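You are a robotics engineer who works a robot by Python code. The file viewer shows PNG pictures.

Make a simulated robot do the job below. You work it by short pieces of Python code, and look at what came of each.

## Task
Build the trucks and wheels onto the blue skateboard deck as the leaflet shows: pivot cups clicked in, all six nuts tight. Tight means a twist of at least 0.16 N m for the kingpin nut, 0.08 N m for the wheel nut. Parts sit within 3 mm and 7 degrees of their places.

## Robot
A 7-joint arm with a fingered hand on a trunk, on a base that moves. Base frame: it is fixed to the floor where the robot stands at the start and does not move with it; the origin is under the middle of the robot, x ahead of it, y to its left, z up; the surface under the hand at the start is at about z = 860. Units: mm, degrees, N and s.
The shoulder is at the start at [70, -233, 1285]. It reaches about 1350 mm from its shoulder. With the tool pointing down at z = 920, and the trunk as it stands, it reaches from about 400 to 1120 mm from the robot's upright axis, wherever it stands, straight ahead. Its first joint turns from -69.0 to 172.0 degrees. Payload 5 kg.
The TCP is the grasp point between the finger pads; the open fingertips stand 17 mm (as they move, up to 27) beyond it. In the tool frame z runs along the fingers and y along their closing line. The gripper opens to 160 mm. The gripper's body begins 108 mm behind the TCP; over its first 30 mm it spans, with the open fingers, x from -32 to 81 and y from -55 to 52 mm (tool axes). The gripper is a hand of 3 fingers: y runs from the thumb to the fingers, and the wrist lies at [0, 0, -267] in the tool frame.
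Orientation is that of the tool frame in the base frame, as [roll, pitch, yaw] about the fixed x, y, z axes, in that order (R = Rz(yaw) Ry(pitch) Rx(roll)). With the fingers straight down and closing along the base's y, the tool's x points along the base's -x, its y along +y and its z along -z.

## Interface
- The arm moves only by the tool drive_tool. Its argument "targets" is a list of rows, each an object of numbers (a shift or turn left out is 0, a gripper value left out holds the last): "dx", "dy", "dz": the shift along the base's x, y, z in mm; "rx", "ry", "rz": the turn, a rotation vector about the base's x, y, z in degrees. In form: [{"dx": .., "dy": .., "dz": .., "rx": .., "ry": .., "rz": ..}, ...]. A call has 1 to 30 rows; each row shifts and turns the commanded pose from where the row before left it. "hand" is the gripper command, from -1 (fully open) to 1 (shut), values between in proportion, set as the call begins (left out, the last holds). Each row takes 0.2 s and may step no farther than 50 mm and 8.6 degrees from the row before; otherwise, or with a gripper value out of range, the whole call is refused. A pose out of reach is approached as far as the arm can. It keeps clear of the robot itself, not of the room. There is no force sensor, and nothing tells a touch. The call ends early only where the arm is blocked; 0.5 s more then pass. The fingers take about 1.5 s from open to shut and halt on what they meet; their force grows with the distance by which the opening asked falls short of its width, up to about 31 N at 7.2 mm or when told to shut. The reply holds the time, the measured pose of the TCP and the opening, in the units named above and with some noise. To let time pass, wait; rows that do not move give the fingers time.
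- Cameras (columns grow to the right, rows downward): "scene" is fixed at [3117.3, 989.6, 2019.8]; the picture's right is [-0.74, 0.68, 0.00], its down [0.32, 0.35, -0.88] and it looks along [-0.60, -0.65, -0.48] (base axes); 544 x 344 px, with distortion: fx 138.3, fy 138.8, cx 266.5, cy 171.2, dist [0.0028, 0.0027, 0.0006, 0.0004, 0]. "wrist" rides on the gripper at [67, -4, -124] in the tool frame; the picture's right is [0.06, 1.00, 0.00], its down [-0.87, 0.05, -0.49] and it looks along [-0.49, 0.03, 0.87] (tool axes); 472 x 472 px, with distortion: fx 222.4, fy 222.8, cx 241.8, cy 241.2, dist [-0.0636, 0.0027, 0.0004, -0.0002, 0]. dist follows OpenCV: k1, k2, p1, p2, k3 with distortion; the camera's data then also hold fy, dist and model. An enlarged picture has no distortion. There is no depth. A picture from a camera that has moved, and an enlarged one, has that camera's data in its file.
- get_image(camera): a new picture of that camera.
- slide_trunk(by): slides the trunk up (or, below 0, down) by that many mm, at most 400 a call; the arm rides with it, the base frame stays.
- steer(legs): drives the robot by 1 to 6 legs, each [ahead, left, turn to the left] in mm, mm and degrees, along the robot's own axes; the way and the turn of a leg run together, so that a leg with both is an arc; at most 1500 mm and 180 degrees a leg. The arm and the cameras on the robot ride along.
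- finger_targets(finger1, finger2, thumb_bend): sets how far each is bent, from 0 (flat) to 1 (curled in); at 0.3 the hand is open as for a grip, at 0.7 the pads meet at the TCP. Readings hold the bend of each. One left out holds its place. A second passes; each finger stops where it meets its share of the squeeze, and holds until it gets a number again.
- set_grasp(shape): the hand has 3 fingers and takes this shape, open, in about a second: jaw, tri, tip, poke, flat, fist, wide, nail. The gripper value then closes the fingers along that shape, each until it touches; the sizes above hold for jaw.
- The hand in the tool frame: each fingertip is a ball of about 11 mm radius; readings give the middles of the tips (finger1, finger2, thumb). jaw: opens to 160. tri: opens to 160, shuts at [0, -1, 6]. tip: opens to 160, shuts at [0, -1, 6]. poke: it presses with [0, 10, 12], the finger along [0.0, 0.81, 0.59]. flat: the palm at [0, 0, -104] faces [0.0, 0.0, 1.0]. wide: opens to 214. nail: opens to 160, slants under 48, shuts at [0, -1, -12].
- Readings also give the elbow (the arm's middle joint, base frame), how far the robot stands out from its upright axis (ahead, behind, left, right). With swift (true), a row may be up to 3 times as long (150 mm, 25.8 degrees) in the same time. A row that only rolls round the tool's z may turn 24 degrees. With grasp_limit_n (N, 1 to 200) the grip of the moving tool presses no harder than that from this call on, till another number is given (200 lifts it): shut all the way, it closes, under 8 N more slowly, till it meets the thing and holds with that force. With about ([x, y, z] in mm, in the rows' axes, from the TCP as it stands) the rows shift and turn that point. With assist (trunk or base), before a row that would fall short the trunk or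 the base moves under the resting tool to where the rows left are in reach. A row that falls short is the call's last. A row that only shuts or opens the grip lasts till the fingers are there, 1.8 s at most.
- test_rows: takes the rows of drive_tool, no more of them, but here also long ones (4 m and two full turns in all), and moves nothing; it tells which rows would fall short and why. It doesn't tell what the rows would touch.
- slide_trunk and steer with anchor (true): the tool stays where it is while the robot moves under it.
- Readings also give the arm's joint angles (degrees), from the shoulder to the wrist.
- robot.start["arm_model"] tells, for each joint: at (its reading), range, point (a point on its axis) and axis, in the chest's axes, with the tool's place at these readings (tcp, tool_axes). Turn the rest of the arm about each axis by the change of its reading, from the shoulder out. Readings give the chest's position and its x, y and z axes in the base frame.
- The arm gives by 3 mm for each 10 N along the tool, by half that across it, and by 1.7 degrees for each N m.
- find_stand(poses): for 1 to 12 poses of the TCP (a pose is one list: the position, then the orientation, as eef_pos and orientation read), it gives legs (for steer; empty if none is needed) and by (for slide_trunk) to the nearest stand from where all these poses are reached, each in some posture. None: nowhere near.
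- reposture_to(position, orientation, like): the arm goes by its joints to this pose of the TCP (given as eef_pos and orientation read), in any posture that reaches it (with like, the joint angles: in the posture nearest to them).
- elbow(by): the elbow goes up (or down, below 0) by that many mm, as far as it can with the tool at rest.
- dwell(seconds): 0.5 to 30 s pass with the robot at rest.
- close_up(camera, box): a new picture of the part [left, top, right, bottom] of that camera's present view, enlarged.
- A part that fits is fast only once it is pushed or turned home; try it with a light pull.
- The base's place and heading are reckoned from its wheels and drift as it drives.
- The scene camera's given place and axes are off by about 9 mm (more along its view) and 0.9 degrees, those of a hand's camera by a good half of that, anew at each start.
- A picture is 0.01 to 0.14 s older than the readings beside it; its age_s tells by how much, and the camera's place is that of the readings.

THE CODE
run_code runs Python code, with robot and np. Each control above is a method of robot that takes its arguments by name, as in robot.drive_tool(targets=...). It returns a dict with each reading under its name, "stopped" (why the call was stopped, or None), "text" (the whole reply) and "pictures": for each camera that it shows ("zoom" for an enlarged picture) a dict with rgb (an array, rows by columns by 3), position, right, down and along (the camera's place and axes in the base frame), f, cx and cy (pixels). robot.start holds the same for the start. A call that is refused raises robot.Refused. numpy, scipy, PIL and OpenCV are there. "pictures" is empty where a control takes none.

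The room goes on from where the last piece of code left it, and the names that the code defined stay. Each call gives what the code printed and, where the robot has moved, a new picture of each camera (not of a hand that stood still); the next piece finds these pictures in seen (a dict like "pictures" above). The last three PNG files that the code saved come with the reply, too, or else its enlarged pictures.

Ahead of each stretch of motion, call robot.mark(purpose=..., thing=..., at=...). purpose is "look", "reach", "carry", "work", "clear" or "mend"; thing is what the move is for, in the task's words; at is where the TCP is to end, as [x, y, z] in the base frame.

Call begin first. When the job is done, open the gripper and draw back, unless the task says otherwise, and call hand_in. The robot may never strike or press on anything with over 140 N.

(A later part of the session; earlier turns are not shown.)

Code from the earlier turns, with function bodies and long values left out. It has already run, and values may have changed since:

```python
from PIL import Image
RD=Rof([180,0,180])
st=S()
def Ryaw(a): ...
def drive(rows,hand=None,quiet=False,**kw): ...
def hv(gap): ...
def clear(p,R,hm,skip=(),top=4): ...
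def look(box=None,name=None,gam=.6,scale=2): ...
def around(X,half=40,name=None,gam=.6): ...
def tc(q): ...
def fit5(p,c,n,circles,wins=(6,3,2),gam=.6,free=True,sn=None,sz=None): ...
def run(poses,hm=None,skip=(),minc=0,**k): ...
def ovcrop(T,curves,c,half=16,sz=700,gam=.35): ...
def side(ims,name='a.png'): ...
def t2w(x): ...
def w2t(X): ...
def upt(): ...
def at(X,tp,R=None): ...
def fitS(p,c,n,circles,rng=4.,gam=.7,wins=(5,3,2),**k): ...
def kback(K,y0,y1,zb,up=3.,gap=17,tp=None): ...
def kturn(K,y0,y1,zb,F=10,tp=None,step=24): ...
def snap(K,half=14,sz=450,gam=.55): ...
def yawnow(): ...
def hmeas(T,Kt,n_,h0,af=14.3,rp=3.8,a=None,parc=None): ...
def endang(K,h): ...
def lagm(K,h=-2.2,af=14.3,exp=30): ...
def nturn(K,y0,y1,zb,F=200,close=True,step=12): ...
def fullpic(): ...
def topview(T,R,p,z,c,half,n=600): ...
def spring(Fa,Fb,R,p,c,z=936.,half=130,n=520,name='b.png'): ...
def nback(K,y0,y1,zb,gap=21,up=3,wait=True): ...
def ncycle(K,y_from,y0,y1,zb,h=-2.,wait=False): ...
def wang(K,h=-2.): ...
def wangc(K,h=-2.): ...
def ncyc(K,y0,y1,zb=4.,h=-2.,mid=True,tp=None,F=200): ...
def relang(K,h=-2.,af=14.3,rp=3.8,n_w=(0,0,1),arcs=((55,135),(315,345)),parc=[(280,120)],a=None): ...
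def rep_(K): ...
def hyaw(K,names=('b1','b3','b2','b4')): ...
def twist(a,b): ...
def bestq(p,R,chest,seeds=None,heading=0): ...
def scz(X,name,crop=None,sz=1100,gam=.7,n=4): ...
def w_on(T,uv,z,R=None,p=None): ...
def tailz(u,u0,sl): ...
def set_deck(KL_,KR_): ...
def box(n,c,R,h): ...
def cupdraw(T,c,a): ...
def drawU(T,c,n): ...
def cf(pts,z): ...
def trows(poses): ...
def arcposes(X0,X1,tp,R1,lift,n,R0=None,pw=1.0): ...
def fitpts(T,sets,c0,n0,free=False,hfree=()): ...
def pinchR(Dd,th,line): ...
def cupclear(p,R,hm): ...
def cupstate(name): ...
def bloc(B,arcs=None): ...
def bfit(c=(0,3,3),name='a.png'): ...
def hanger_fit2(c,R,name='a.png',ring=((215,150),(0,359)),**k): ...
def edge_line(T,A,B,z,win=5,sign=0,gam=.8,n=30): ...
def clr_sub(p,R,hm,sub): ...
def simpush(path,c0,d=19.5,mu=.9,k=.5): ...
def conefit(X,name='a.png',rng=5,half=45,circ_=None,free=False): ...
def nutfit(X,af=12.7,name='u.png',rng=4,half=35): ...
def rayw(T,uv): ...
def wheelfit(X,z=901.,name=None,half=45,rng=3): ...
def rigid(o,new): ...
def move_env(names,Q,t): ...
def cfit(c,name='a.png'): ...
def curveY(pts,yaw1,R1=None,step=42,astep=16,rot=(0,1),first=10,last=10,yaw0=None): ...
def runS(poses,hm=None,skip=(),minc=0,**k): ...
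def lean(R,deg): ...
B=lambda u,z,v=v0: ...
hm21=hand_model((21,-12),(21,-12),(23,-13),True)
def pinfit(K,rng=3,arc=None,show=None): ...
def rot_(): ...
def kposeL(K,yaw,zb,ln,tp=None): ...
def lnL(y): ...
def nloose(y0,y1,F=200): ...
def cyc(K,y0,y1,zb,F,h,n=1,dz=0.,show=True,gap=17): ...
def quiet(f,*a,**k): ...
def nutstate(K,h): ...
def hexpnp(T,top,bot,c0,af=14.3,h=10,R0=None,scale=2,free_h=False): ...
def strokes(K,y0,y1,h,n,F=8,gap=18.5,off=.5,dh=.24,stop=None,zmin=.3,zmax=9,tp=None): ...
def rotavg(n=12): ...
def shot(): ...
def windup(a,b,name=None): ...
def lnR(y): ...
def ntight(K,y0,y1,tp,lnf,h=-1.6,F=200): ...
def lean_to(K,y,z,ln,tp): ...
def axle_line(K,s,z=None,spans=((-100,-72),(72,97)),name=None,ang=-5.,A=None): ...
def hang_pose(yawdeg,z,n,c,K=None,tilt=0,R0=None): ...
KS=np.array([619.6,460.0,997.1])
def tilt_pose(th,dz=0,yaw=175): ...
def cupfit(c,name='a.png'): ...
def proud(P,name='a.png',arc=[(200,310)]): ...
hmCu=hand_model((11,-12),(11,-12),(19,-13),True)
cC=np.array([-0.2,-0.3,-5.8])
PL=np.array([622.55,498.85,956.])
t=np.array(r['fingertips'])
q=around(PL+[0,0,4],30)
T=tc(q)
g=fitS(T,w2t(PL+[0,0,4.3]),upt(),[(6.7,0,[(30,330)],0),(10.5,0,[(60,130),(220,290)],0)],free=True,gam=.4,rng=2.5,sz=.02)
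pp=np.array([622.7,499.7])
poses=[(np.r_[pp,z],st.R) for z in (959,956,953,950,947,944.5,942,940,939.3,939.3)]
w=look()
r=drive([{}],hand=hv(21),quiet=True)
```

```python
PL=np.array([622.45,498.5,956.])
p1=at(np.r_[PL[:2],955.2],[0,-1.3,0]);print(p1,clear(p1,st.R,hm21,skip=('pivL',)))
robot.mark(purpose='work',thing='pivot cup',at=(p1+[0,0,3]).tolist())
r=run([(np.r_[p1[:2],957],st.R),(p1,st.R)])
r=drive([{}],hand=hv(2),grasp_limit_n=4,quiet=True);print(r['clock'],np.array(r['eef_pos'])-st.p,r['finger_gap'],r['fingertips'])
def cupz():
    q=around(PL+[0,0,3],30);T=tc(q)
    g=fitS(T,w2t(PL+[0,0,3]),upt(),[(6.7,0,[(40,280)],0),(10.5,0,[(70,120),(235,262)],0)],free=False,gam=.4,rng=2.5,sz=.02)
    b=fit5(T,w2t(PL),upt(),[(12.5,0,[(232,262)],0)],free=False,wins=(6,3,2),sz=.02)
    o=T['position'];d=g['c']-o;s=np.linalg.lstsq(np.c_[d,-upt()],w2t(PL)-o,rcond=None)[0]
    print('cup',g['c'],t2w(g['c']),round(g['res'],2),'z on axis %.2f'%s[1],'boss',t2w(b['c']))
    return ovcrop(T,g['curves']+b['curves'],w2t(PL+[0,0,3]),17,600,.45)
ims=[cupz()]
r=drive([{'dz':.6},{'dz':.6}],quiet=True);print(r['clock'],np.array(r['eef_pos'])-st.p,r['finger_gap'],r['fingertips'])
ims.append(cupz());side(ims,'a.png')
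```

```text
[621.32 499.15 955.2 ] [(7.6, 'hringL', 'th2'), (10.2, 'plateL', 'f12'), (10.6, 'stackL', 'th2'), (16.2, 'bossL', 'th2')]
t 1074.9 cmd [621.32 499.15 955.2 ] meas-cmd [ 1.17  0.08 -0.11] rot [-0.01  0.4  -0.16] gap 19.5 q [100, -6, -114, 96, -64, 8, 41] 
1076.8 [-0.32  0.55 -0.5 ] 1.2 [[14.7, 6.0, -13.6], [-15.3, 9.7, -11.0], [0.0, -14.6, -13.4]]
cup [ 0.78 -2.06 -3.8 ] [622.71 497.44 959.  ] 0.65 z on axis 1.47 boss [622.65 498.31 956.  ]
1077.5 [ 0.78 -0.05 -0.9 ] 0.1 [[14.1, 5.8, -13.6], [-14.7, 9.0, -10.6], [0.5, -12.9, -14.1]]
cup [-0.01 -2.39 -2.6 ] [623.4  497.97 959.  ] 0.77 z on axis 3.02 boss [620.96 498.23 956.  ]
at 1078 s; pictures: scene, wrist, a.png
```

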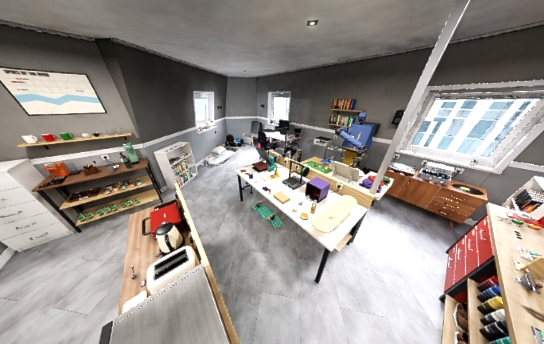

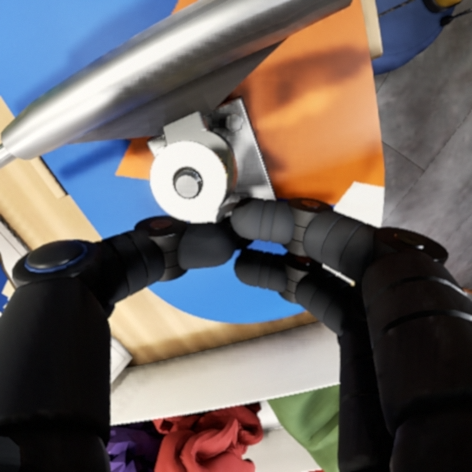

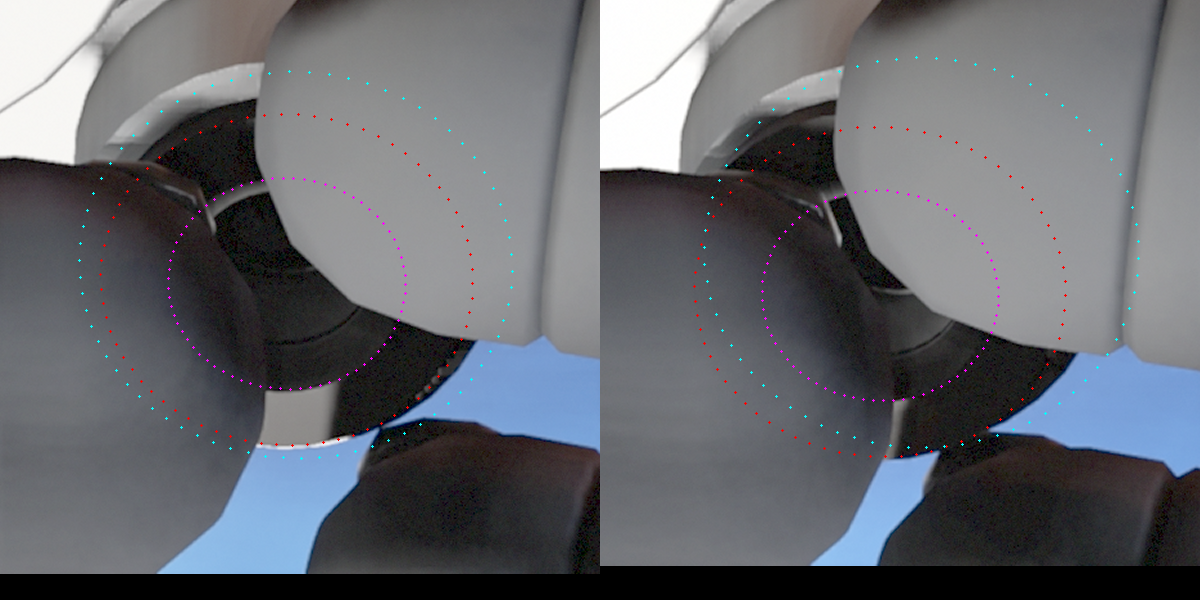

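```python
robot.mark(purpose='work',thing='pivot cup',at=[621.3,499.15,957])
r=drive([{}],hand=hv(21),grasp_limit_n=30,quiet=True);print(r['clock'],r['finger_gap'],r['fingertips'])
print(proud(PL,'b.png'))
r=run([(np.r_[st.p[:2],953.7],st.R)])
r=drive([{}],hand=hv(2),grasp_limit_n=4,quiet=True);print(r['clock'],np.array(r['eef_pos'])-st.p,r['finger_gap'],r['fingertips'])
ims=[cupz()];side(ims,'a.png')
```

```text
1078.6 20.0 [[14.6, 21.3, -11.0], [-14.9, 21.4, -10.8], [0.3, -23.7, -13.2]]
boss [622.44 499.17 956.  ] cup [622.37 498.75 960.38] 0.23 0.24 proud 3.61
(array([622.44, 499.17, 956.  ]), np.float64(3.6135538238917406))
t 1079.2 cmd [621.32 499.15 953.7 ] meas-cmd [ 1.49 -1.79  0.53] rot [ 0.02  0.36 -0.2 ] gap 20.3 q [100, -6, -114, 96, -64, 8, 41] 
1080.6 [ 2.58 -2.25 -0.8 ] 2.5 [[14.4, 7.1, -11.6], [-15.3, 9.9, -11.1], [0.2, -17.7, -12.8]]
cup [-0.55 -0.24 -5.3 ] [621.81 499.5  959.  ] 1.18 z on axis 4.10 boss [622.45 498.5  956.  ]
at 1081 s; pictures: scene, wrist, b.png, a.png
```

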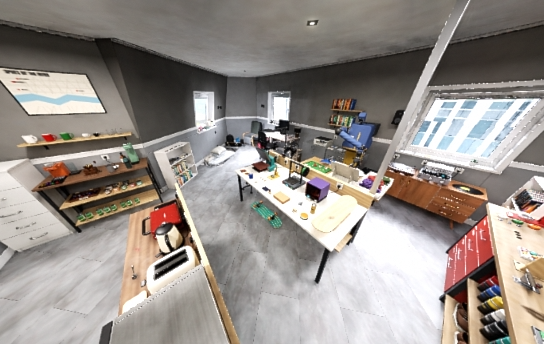

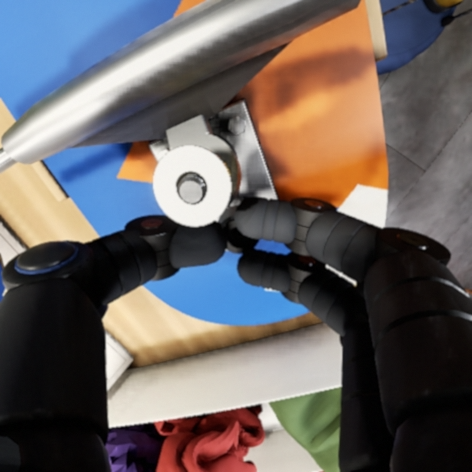

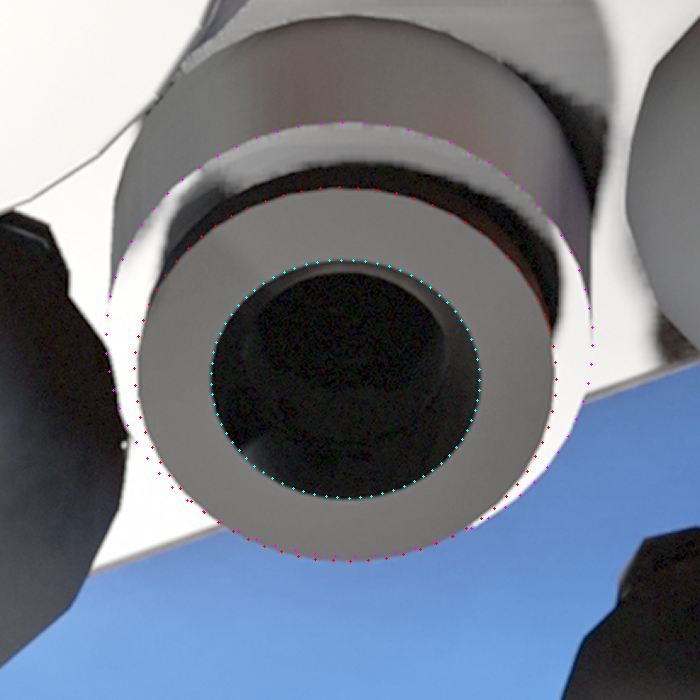

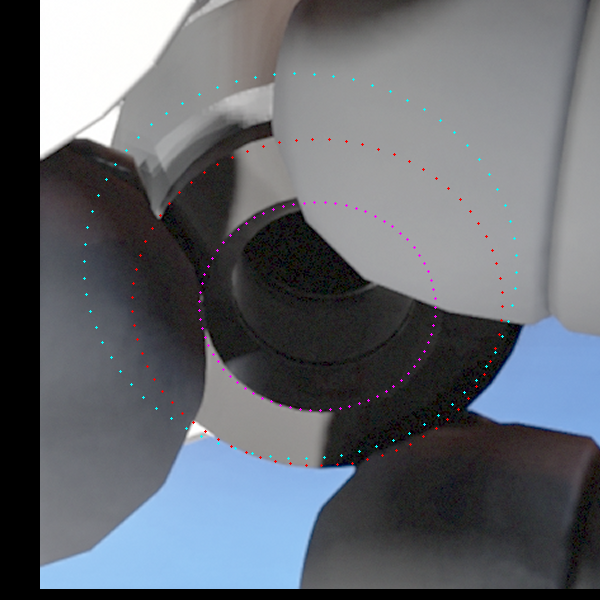

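```python
for i,(p,R,r) in enumerate(st.log):
    d=np.array(r['eef_pos'])-p
    if d[2]>2.8 and i<260: print('*',i,r['clock'],p,np.round(d,1),r['finger_gap'],r['fingertips'])
print()
for i in range(48,75):
    p,R,r=st.log[i];print(i,r['clock'],p,np.round((R*RD.inv()).as_euler('xyz',degrees=True)),np.round(np.array(r['eef_pos'])-p,1),r['finger_gap'],r['fingertips'][2])
print(robot.start.keys())
print(robot.start['text'][:3000])
```

```text
* 8 36.8 [665.86 506.38 960.06] [0.6 0.  8. ] 40.9 [[15.9, 30.6, 6.0], [-15.7, -25.0, -52.9], [0.1, -21.9, -3.1]]
* 39 95.8 [651.68 494.29 992.17] [0.3 1.7 4.9] 12.7 [[14.7, 16.6, 6.1], [-14.5, 15.2, 5.5], [0.0, -17.3, 3.6]]
* 144 314.6 [ 619.39  451.83 1003.1 ] [ 0.9 -0.1  4. ] 2.5 [[15.8, 3.6, 2.5], [-14.9, 10.0, 4.9], [0.1, -6.6, 2.3]]
* 219 455.4 [559.22  51.39 965.2 ] [ 2.4 -1.1  7.4] 35.1 [[14.9, 26.6, 6.2], [-15.3, 28.3, 6.3], [-0.3, -26.3, 4.2]]
* 232 479.8 [587.89  51.87 946.5 ] [ 0.6 -0.3  5.6] 0.0 [[14.9, 4.2, -15.3], [-15.5, 4.0, -14.4], [-0.4, -4.1, -16.4]]
* 233 480.7 [587.89  51.87 941.  ] [0.6 0.2 8.7] 0.0 [[15.0, 3.7, -15.4], [-15.3, 3.3, -15.3], [-1.0, -3.7, -17.4]]

48 111.5 [ 915.71 -102.35  869.  ] [  0.   0. -10.] [0.9 0.1 0.3] 35.0 [0.2, -28.7, -13.0]
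49 113.2 [ 915.71 -102.35  869.  ] [  0.   0. -10.] [ 0.2  0.6 -1.4] 8.5 [-0.4, -18.9, -13.7]
50 114.5 [ 915.71 -102.35  897.  ] [  0.   0. -10.] [ 0.5  0.4 -2.8] 7.8 [0.2, -18.6, -13.4]
51 118.8 [ 627.22  465.57 1011.64] [-0. -1. 98.] [-0.9 -0.7 -0.1] 7.8 [0.2, -18.6, -13.4]
52 119.4 [ 627.99  464.84 1000.18] [  1.  -0. 100.] [-0.9  0.3  0. ] 7.8 [0.2, -18.6, -13.4]
53 121.1 [627.18 465.18 987.18] [  1.  -0. 100.] [ 0.5  1.7 -0.7] 2.9 [-0.1, -13.9, -13.5]
54 122.1 [627.18 465.18 987.18] [  1.  -0. 100.] [ 0.4  1.6 -0.7] 20.8 [0.1, -22.8, -12.6]
55 123.0 [ 627.18  465.18 1027.18] [  1.  -0. 100.] [-0.9 -0.6  0.6] 31.2 [0.4, -28.0, -12.6]
56 129.5 [ 746.03 -198.74  927.69] [ 13.   0. -60.] [ 0.5  1.  -0.2] 6.3 [-0.4, -18.1, 4.8]
57 130.7 [ 750.35 -195.95  896.73] [ 13.   0. -60.] [ 0.4 -0.9 -1.1] 0.0 [-0.5, -4.6, 1.9]
58 134.1 [ 815.81 -216.31  904.89] [ 13.   0. -70.] [-1.7 -0.6 -0.7] 0.0 [-0.5, -4.6, 1.9]
59 135.1 [ 826.37 -211.6   899.4 ] [ 13.   0. -70.] [-0.4 -0.9 -1.7] 9.0 [-0.1, -16.4, 4.3]
60 137.9 [ 843.18 -193.84  887.  ] [ 13.   0. -70.] [-2.  -0.4  1.4] 9.5 [0.1, -18.1, 5.8]
61 139.1 [ 835.18 -199.84  923.  ] [ 13.   0. -70.] [-1.6 -1.  -0.9] 34.1 [0.6, -29.4, 5.5]
62 140.4 [ 892.49 -184.29  936.91] [ 14.   0. -68.] [ 0.4 -0.4 -3.2] 158.7 [-0.2, -89.4, 6.5]
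63 142.8 [ 911.69 -165.99  906.91] [ 14.   0. -68.] [-0.8  0.4 -1.2] 159.9 [0.4, -91.7, 5.3]
64 144.1 [ 892.24 -185.23  902.91] [ 14.   0. -68.] [1.1 0.9 1.5] 159.9 [0.4, -91.7, 5.3]
65 145.5 [ 910.69 -166.99  901.41] [ 14.   0. -68.] [-0.9 -0.1 -0. ] 159.9 [0.0, -92.9, 4.0]
66 146.8 [ 872.24 -190.04  902.71] [ 14.   0. -68.] [ 1.3  1.2 -0.4] 159.1 [-0.3, -92.4, 4.8]
67 147.9 [ 895.55 -184.39  902.11] [ 14.   0. -68.] [-1.4 -1.7 -1.1] 159.7 [0.2, -94.6, 4.6]
68 149.1 [ 917.29 -176.98  902.56] [ 14.   0. -68.] [-2.2 -2.4  0.1] 158.9 [0.9, -91.0, 5.4]
69 150.9 [ 792.2  -166.23  922.71] [ 14.   0. -56.] [-0.8  0.  -0.5] 159.1 [0.1, -91.7, 5.1]
70 152.2 [ 814.98 -151.13  902.71] [ 14.   0. -56.] [-0.6 -0.6 -1.1] 158.8 [-0.8, -94.0, 3.8]
71 153.3 [ 834.85 -137.67  902.71] [ 14.   0. -56.] [-0.4  0.2  1.1] 159.5 [0.0, -91.4, 7.1]
72 156.0 [ 775.5 -178.   890. ] [ -0.   0. -58.] [-1.4  0.2 -1.7] 54.3 [0.5, -46.3, 1.5]
73 157.8 [ 777.56 -176.25  873.74] [  0.   0. -58.] [-0.5  0.  -1. ] 34.9 [-0.7, -30.2, -13.4]
74 159.9 [ 777.56 -176.25  873.74] [  0.   0. -58.] [-0.7  0.  -1.5] 0.0 [0.3, -10.9, -13.9]
dict_keys(['stopped', 'text', 'clock', 'eef_pos', 'orientation', 'finger_gap', 'shape', 'bend', 'fingertips', 'joint angles', 'elbow', 'trunk travel left (down, up)', 'robot x, y, heading', 'stands out', 'chest position', 'chest axes', 'pictures', 'arm_model'])
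clock: 0.0
eef_pos: [654.5, -39.7, 1173.6]
orientation: [179.9, -0.1, 180.0]
finger_gap: 159.8
shape: jaw
bend: [0.3, 0.3, 0.3]
fingertips: [[14.0, 89.6, 7.3], [-15.1, 89.7, 7.4], [0.0, -92.2, 4.8]]
joint angles: [121.6, 26.2, -99.4, 112.5, -83.7, 27.7, 85.5]
elbow: [517.4, -448.9, 1553.2]
trunk travel left (down, up): [-675.0, 265.0]
robot x, y, heading: [-0.4, 2.7, -0.2]
stands out: [708.0, 280.0, 280.0, 533.0]
chest position: [5.8, -4.4, 1283.9]
chest axes: [[1.0, 0.0, -0.0044], [0.0, 1.0, 0.0029], [0.0044, -0.0029, 1.0]]
at 1081 s; pictures: none, as the robot has not moved
```

```python
robot.mark(purpose='mend',thing='pivot cup',at=[621.3,499.15,985])
r=drive([{'dz':.7},{'dz':.8},{'dz':1},{'dz':1.2}],quiet=True);print(r['clock'],np.array(r['eef_pos'])-st.p,r['finger_gap'],r['fingertips'])
q=around(t2w(cC),30);T=tc(q)
g=fitS(T,cC,[0,0,-1],[(6.7,0,[(30,290)],0),(10.4,0,[(60,130),(200,265),(0,40)],0)],free=True,gam=.4,rng=3)
print('cup free',g['c'],t2w(g['c']),g['n'],g['res'])
side([ovcrop(T,g['curves'],g['c'],20,800,.5)],'a.png')
```

```text
1081.6 [ 1.38 -0.75 -0.7 ] 2.1 [[14.4, 7.1, -11.6], [-15.3, 9.9, -11.1], [0.2, -17.7, -12.8]]
cup free [ 0.35  0.1  -6.43] [621.06 498.89 963.83] [ 0.07  0.02 -1.  ] 0.3078326811965535
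at 1082 s; pictures: scene, wrist, a.png
```

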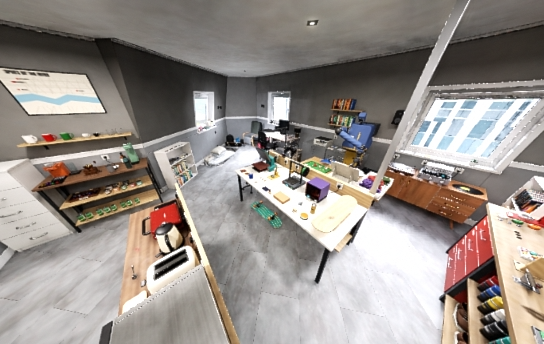

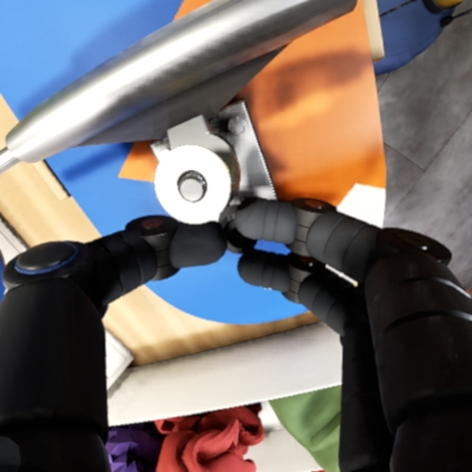

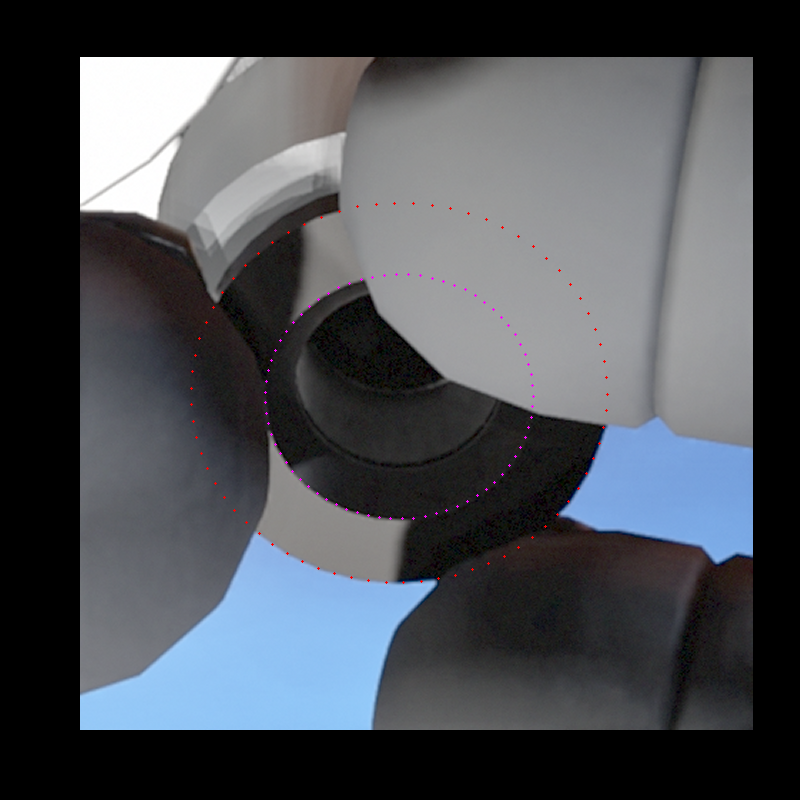

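```python
poses=[(np.r_[st.p[:2]+np.array([.4,.3])*min(1,(z-957)/15),z],st.R) for z in (960,964,969,975,981,986,989)]
r=run(poses,hmCu,skip=('pivL',),minc=1);print(r['fingertips'])
q=around(t2w([0,0,5]),44);T=tc(q)
g=fitS(T,g['c'],[0,0,-1],[(6.7,0,[(30,290)],0),(10.4,0,[(60,130),(200,265),(0,40)],0)],free=True,gam=.4,rng=2)
print('cup free',g['c'],t2w(g['c']),g['n'],g['res'])
b=fit5(T,w2t(PL),upt(),[(12.5,0,[(150,290)],0)],free=False,gam=.8,wins=(10,5,2),sz=.02);print(b['c'],t2w(b['c']),b['res'])
side([ovcrop(T,g['curves']+b['curves'],np.array([0,0,8.]),26,900,.6)],'a.png')
```

```text
clear [(7.3, 'hringL', 'th2', 0), (10.3, 'stackL', 'th2', 0), (13.3, 'plateL', 'f12', 0)] 7
t 1083.3 cmd [621.72 499.45 989.  ] meas-cmd [ 1.46 -1.7   1.34] rot [ 0.06  0.41 -0.18] gap 1.8 q [103, -5, -113, 97, -65, 10, 42] 
[[14.4, 7.1, -11.6], [-15.3, 9.9, -11.1], [-0.2, -16.8, -12.8]]
cup free [ 0.3   0.23 -6.09] [621.38 499.31 995.09] [ 0.07  0.02 -1.  ] 0.25576660618217306
[-0.75 -0.67 33.  ] [622.68 499.76 956.  ] 0.2253615548050727
at 1083 s; pictures: scene, wrist, a.png
```

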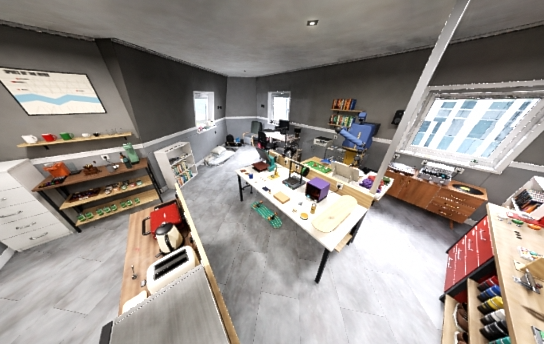

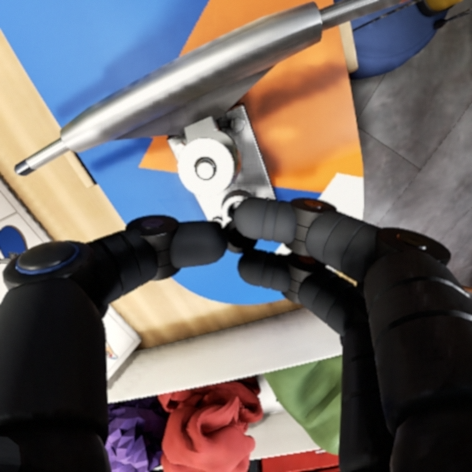

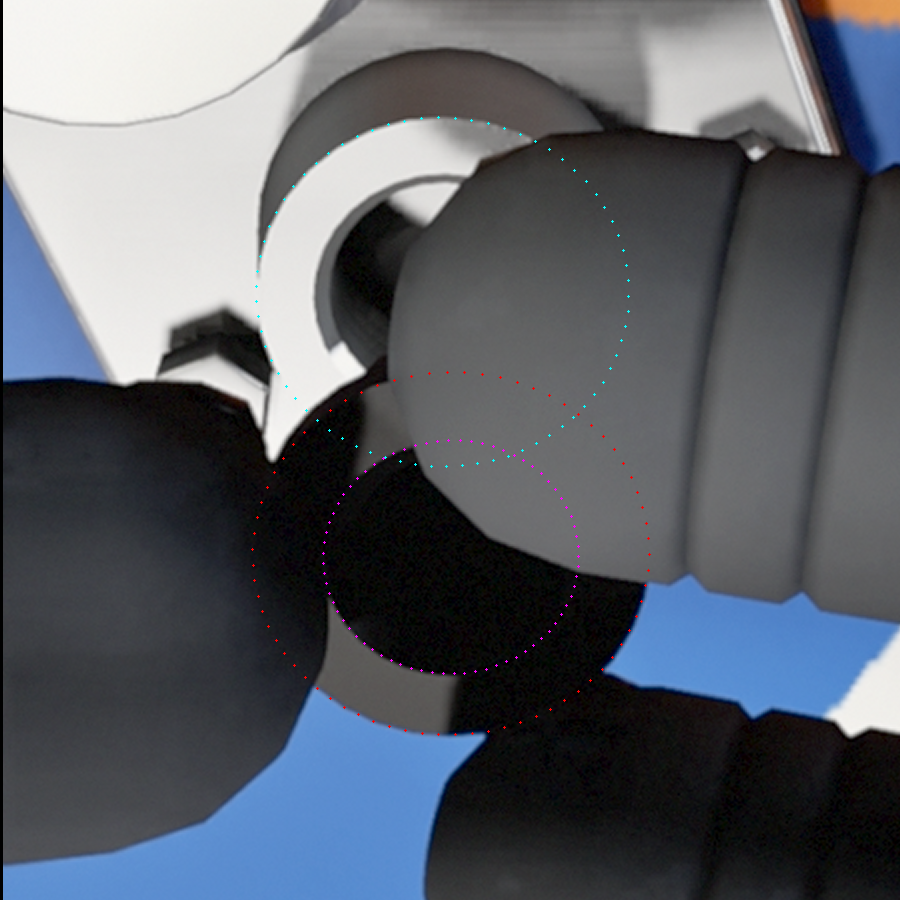

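```python
pp=np.array([622.15,498.7])
robot.mark(purpose='carry',thing='pivot cup',at=[*pp,955.2])
poses=[(np.r_[pp,z],st.R) for z in (984,977,971,966.5,963,960,957.3,955.2)]
r=run(poses,hmCu,skip=('pivL',),minc=1);print(r['fingertips'])
q=around(t2w(cC),30);T=tc(q)
g=fitS(T,g['c'],[0,0,-1],[(6.7,0,[(30,290)],0),(10.4,0,[(60,130),(200,265),(0,40)],0)],free=True,gam=.4,rng=2)
print('cup free',g['c'],t2w(g['c']),g['n'],g['res'])
side([ovcrop(T,g['curves'],g['c'],20,800,.5)],'b.png')
assert abs(g['n'][2])>.98 and g['c'][2]>-9.5
r=drive([{}],hand=hv(20),grasp_limit_n=30,quiet=True);print(r['clock'],r['finger_gap'],r['fingertips'])
t=np.array(r['fingertips']);assert t[2,1]<-20.5 and t[0,1]>13
robot.mark(purpose='work',thing='pivot cup',at=[622.6,499.3,939.5])
r=run([(np.array([622.3,498.9,958.5]),st.R),(np.array([622.5,499.1,962.]),st.R)])
print(proud(PL))
```

```text
clear [(6.9, 'hringL', 'f12', 3), (9.9, 'stackL', 'f12', 1), (10.2, 'plateL', 'f12', 7)] 8
t 1085.2 cmd [622.15 498.7  955.2 ] meas-cmd [-1.19 -0.87 -0.39] rot [ 0.01  0.39 -0.21] gap 1.8 q [100, -6, -114, 95, -64, 8, 41] 
[[14.4, 7.1, -11.6], [-15.3, 9.9, -11.1], [-0.4, -18.6, -13.5]]
cup free [ 0.23  0.26 -6.41] [621.81 498.63 961.61] [ 0.04  0.04 -1.  ] 0.4413199124027958
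1086.3 18.3 [[15.5, 20.8, -10.6], [-15.2, 20.8, -11.3], [-0.3, -22.5, -13.0]]
t 1087.2 cmd [622.5 499.1 962. ] meas-cmd [ 2.7  -1.03  0.36] rot [ 0.13  0.34 -0.24] gap 18.6 q [100, -6, -114, 96, -64, 8, 41] 
boss [622.8  499.19 956.  ] cup [622.8  498.97 960.15] 0.13 0.21 proud 3.77
(array([622.8 , 499.19, 956.  ]), np.float64(3.769624498184065))
at 1087 s; pictures: scene, wrist, b.png, a.png
```

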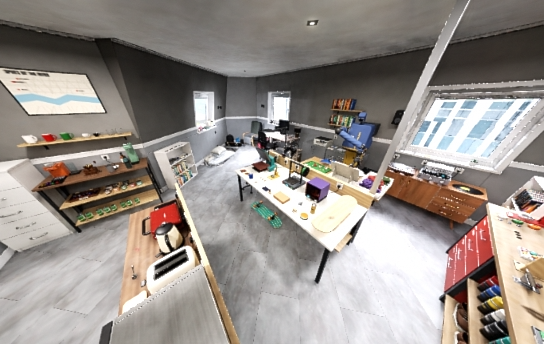

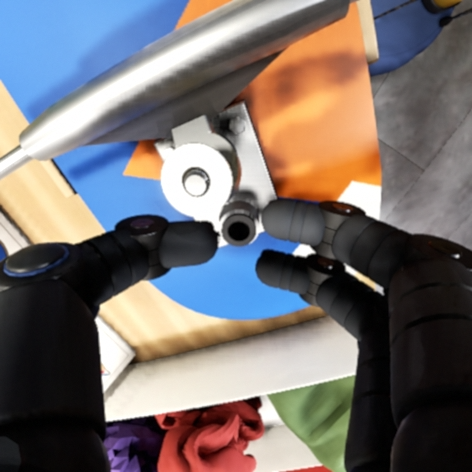

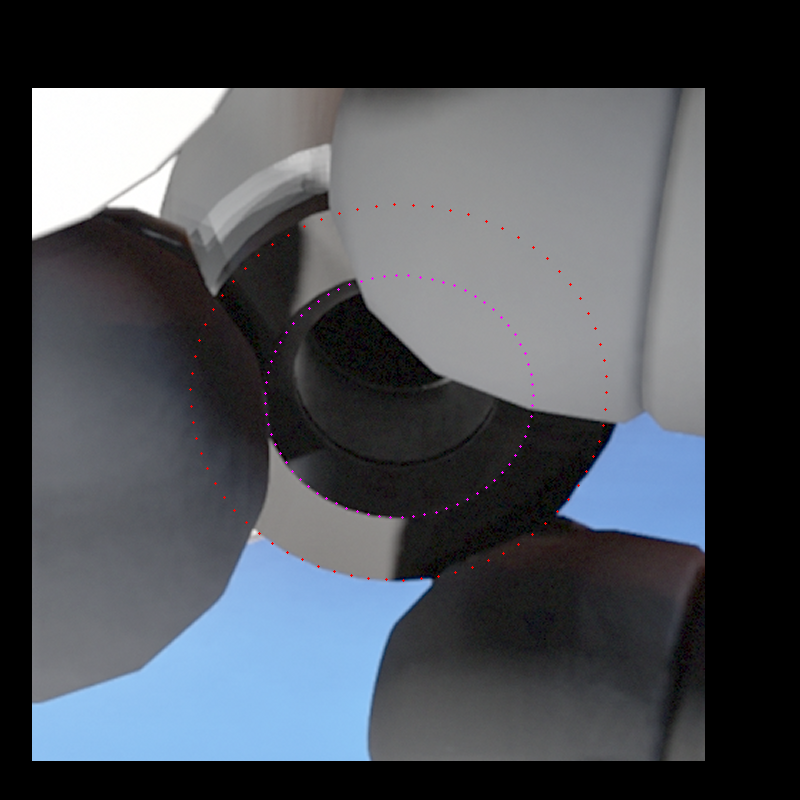

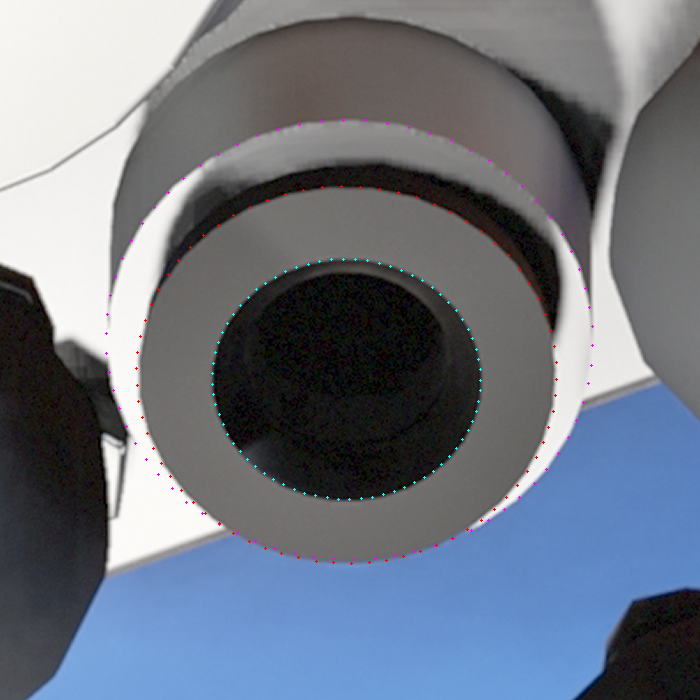

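```python
r=drive([{}],hand=1,quiet=True);print(r['clock'],r['finger_gap'],r['fingertips'])
pp=np.array([622.2,499.5])
poses=[(np.r_[pp,z],st.R) for z in (959,956.5,954,952,950,948.5,947,945.5,944,942.5,941,940,939.3,939.3,939.3,939.3)]
r=run(poses);print(np.array(r['eef_pos'])-st.p,r['fingertips'])
w=look();Image.fromarray((255*(w['rgb']/255.)**.6).astype(np.uint8)).resize((944,944),Image.BICUBIC).save('b.png')
im,_=snap(KS);side([im],'c.png')
r=run([(np.r_[pp,z],st.R) for z in (942,946,951,956,960)])
r=drive([{}],hand=hv(21),quiet=True);print(r['clock'],r['finger_gap'],r['fingertips'])
print(proud(PL))
```

```text
1088.5 0.0 [[15.3, 4.8, -12.8], [-14.8, 4.5, -12.8], [0.6, -6.8, -15.1]]
t 1091.8 cmd [622.2 499.5 939.3] meas-cmd [-0.01  0.84 11.75] rot [0.27 0.05 0.08] gap 0.0 q [100, -6, -115, 95, -63, 7, 41] 
[ 1.1  0.4 11.1] [[15.1, 3.2, -15.0], [-14.9, 3.5, -15.8], [0.2, -3.3, -16.8]]
t 1093.4 cmd [622.2 499.5 960. ] meas-cmd [3.55 0.01 0.29] rot [ 0.1   0.41 -0.25] gap 0.0 q [100, -6, -114, 96, -64, 8, 41] 
1095.8 18.7 [[15.4, 21.0, -12.4], [-14.7, 21.8, -12.2], [-0.1, -22.1, -13.4]]
boss [622.11 499.37 956.  ] cup [622.03 499.27 959.37] 0.14 0.21 proud 3.12
(array([622.11, 499.37, 956.  ]), np.float64(3.1225103357086668))
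at 1096 s; pictures: scene, wrist, b.png, c.png, a.png
```

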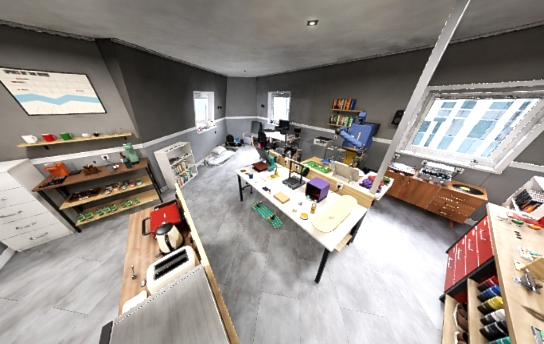

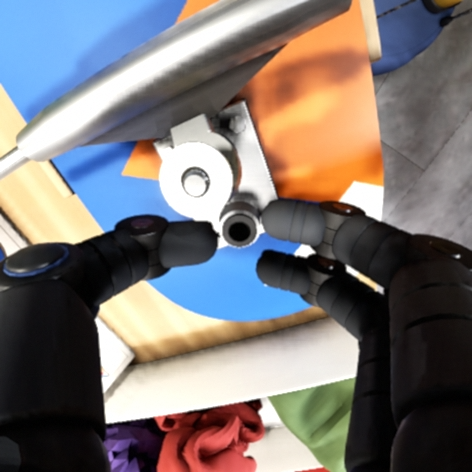

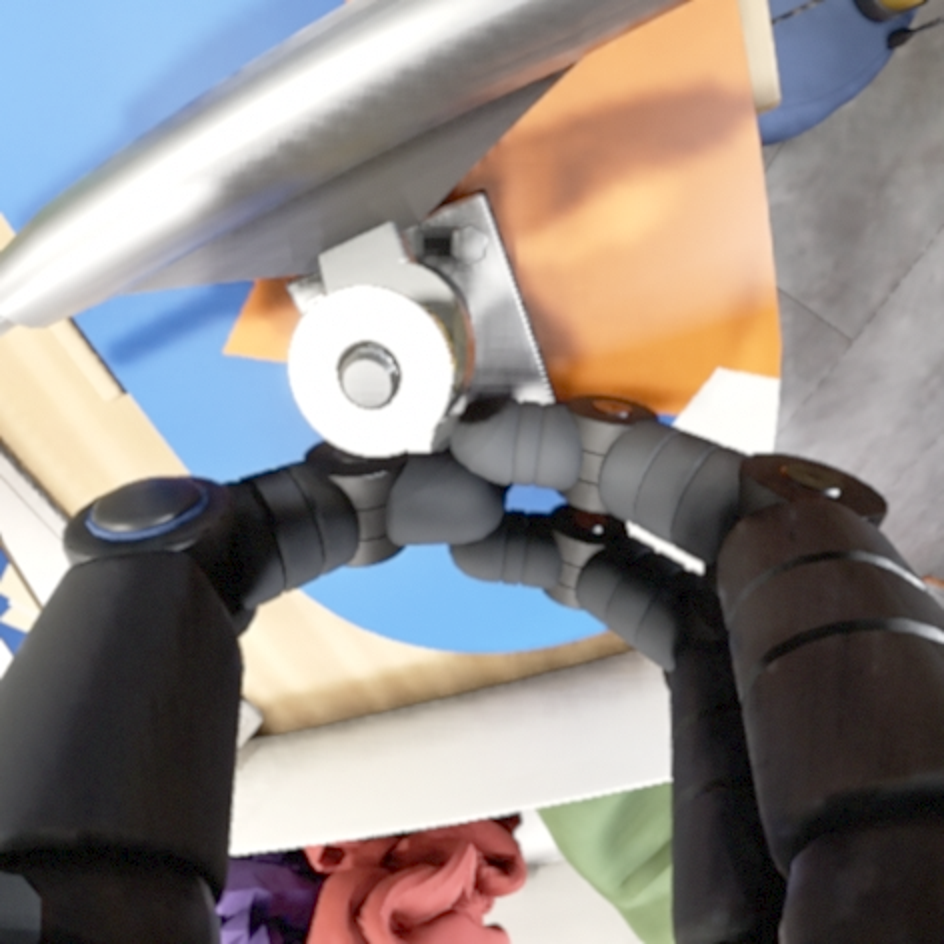

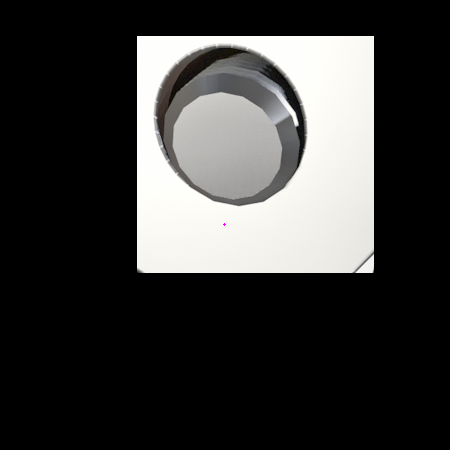

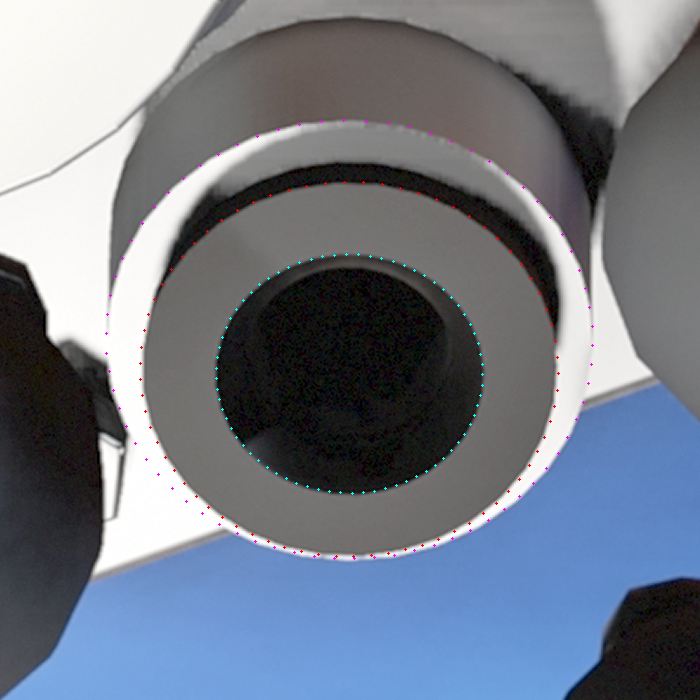

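```python
PL=np.array([622.2,499.1,956.])
p1=at(np.r_[PL[:2],954.2],[0,-1.0,0])
robot.mark(purpose='work',thing='pivot cup',at=(p1+[0,0,2]).tolist())
r=run([(np.r_[p1[:2],956.3],st.R),(p1,st.R)])
print(proud(PL,'b.png'))
r=drive([{}],hand=hv(2),grasp_limit_n=3,quiet=True);print(r['clock'],np.array(r['eef_pos'])-st.p,r['finger_gap'],r['fingertips'])
def cupim(name=None):
    q=around(PL+[0,0,3],30);T=tc(q);return ovcrop(T,[],w2t(PL+[0,0,3]),17,600,.45)
ims=[cupim()];side(ims,'a.png')
```

```text
t 1096.5 cmd [621.33 499.6  954.2 ] meas-cmd [ 2.07 -0.69  0.05] rot [ 0.05  0.37 -0.22] gap 18.7 q [100, -6, -114, 95, -64, 8, 41] 
boss [622.12 498.96 956.  ] cup [622.15 498.96 959.  ] 0.25 0.2 proud 3.02
(array([622.12, 498.96, 956.  ]), np.float64(3.0229762420014095))
1098.0 [ 1.77 -1.1  -1.2 ] 4.5 [[14.8, 9.9, -11.6], [-15.0, 12.2, -10.8], [0.4, -17.5, -13.0]]
at 1098 s; pictures: scene, wrist, b.png, a.png
```

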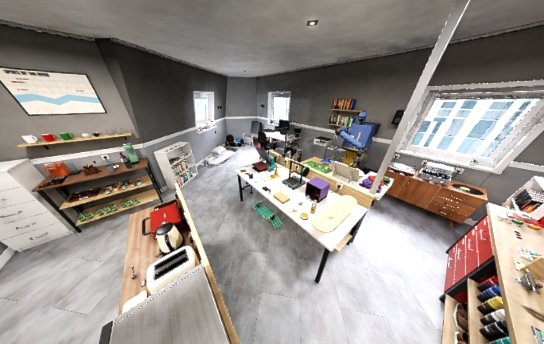

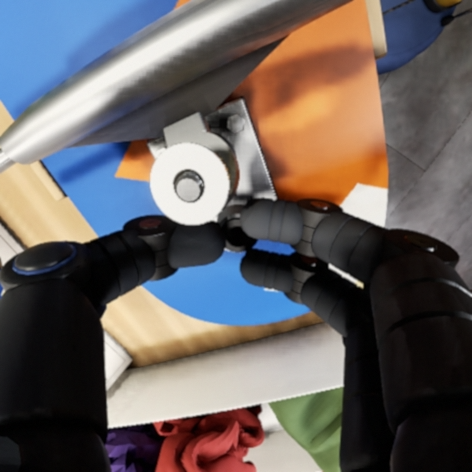

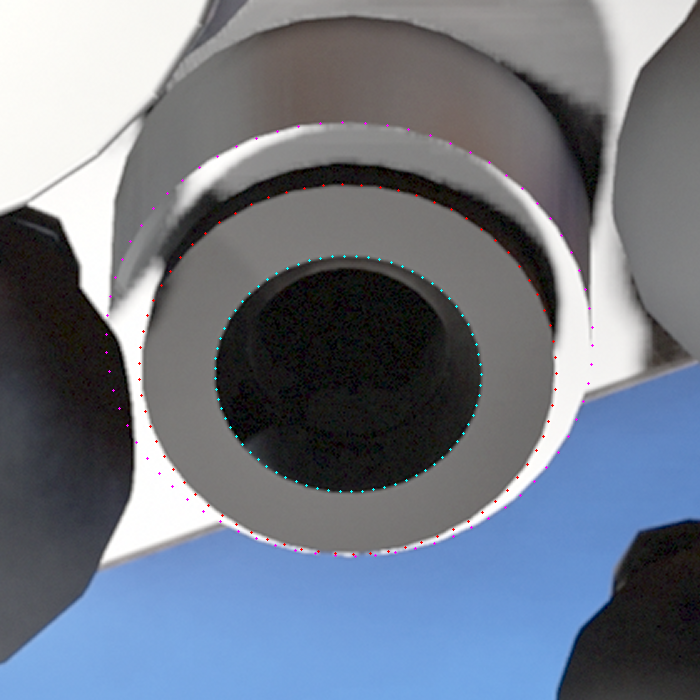

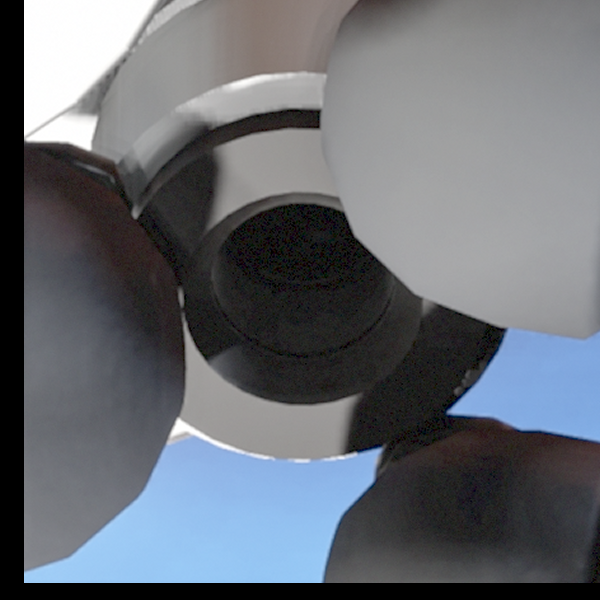

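```python
for k in range(2):
    r=drive([{'dz':.5},{'dz':.4}],quiet=True);print(r['clock'],st.p[2],np.array(r['eef_pos'])-st.p,r['finger_gap'],r['fingertips'])
    ims.append(cupim())
    if r['fingertips'][2][1]>-16: break
side(ims,'a.png')
```

```text
1098.7 955.1 [ 0.77 -1.4  -0.7 ] 3.5 [[15.1, 9.0, -11.8], [-14.8, 12.1, -10.9], [0.4, -17.5, -13.0]]
1099.4 956.0 [ 1.07  0.1  -1.2 ] 3.3 [[15.1, 9.0, -11.8], [-15.2, 12.0, -9.8], [0.4, -17.5, -13.0]]
at 1099 s; pictures: scene, wrist, a.png
```

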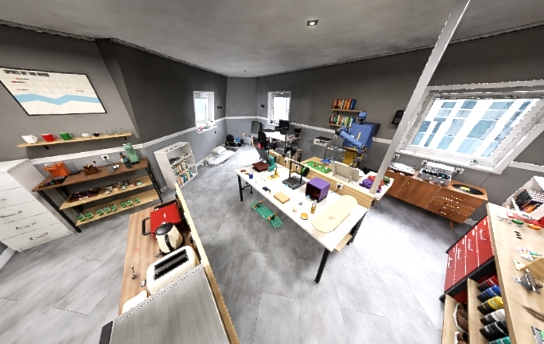

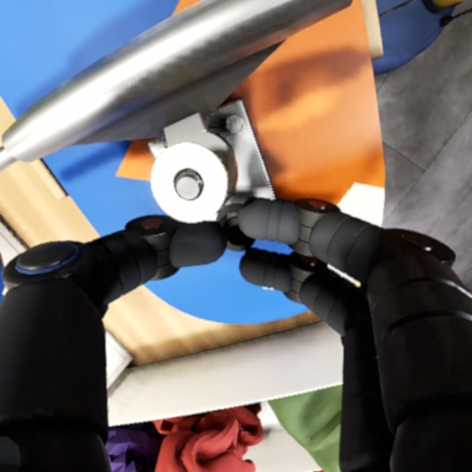

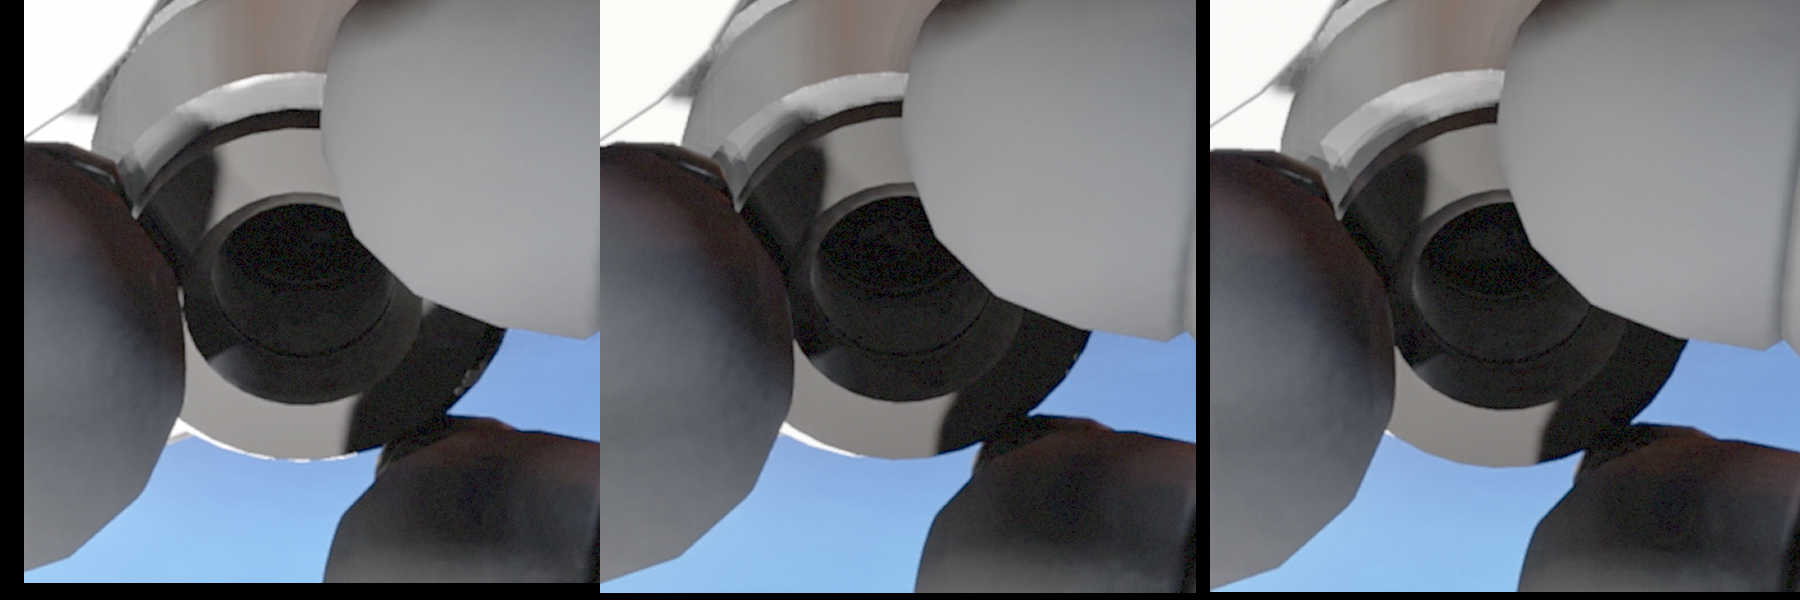

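```python
robot.mark(purpose='mend',thing='pivot cup',at=[621.3,499.6,975])
r=drive([{'dz':.6},{'dz':.8},{'dz':1},{'dz':1.2}],quiet=True);print(r['clock'],np.array(r['eef_pos'])-st.p,r['finger_gap'],r['fingertips'])
q=around(t2w(cC),30);T=tc(q)
g=fitS(T,np.array([0,0,-5.]),[0,0,-1],[(6.7,0,[(30,290)],0),(10.4,0,[(60,130),(200,265),(0,40)],0)],free=True,gam=.4,rng=3)
print('cup free',g['c'],t2w(g['c']),g['n'],g['res'])
side([ovcrop(T,g['curves'],g['c'],20,800,.5)],'a.png')
```

```text
1100.4 [ 1.77  0.   -0.8 ] 2.8 [[15.1, 9.0, -11.8], [-14.3, 10.7, -11.0], [-0.7, -16.6, -13.7]]
cup free [ 1.11  0.75 -3.79] [620.13 499.01 963.39] [ 0.04  0.03 -1.  ] 0.6913890263536365
at 1101 s; pictures: scene, wrist, a.png
```

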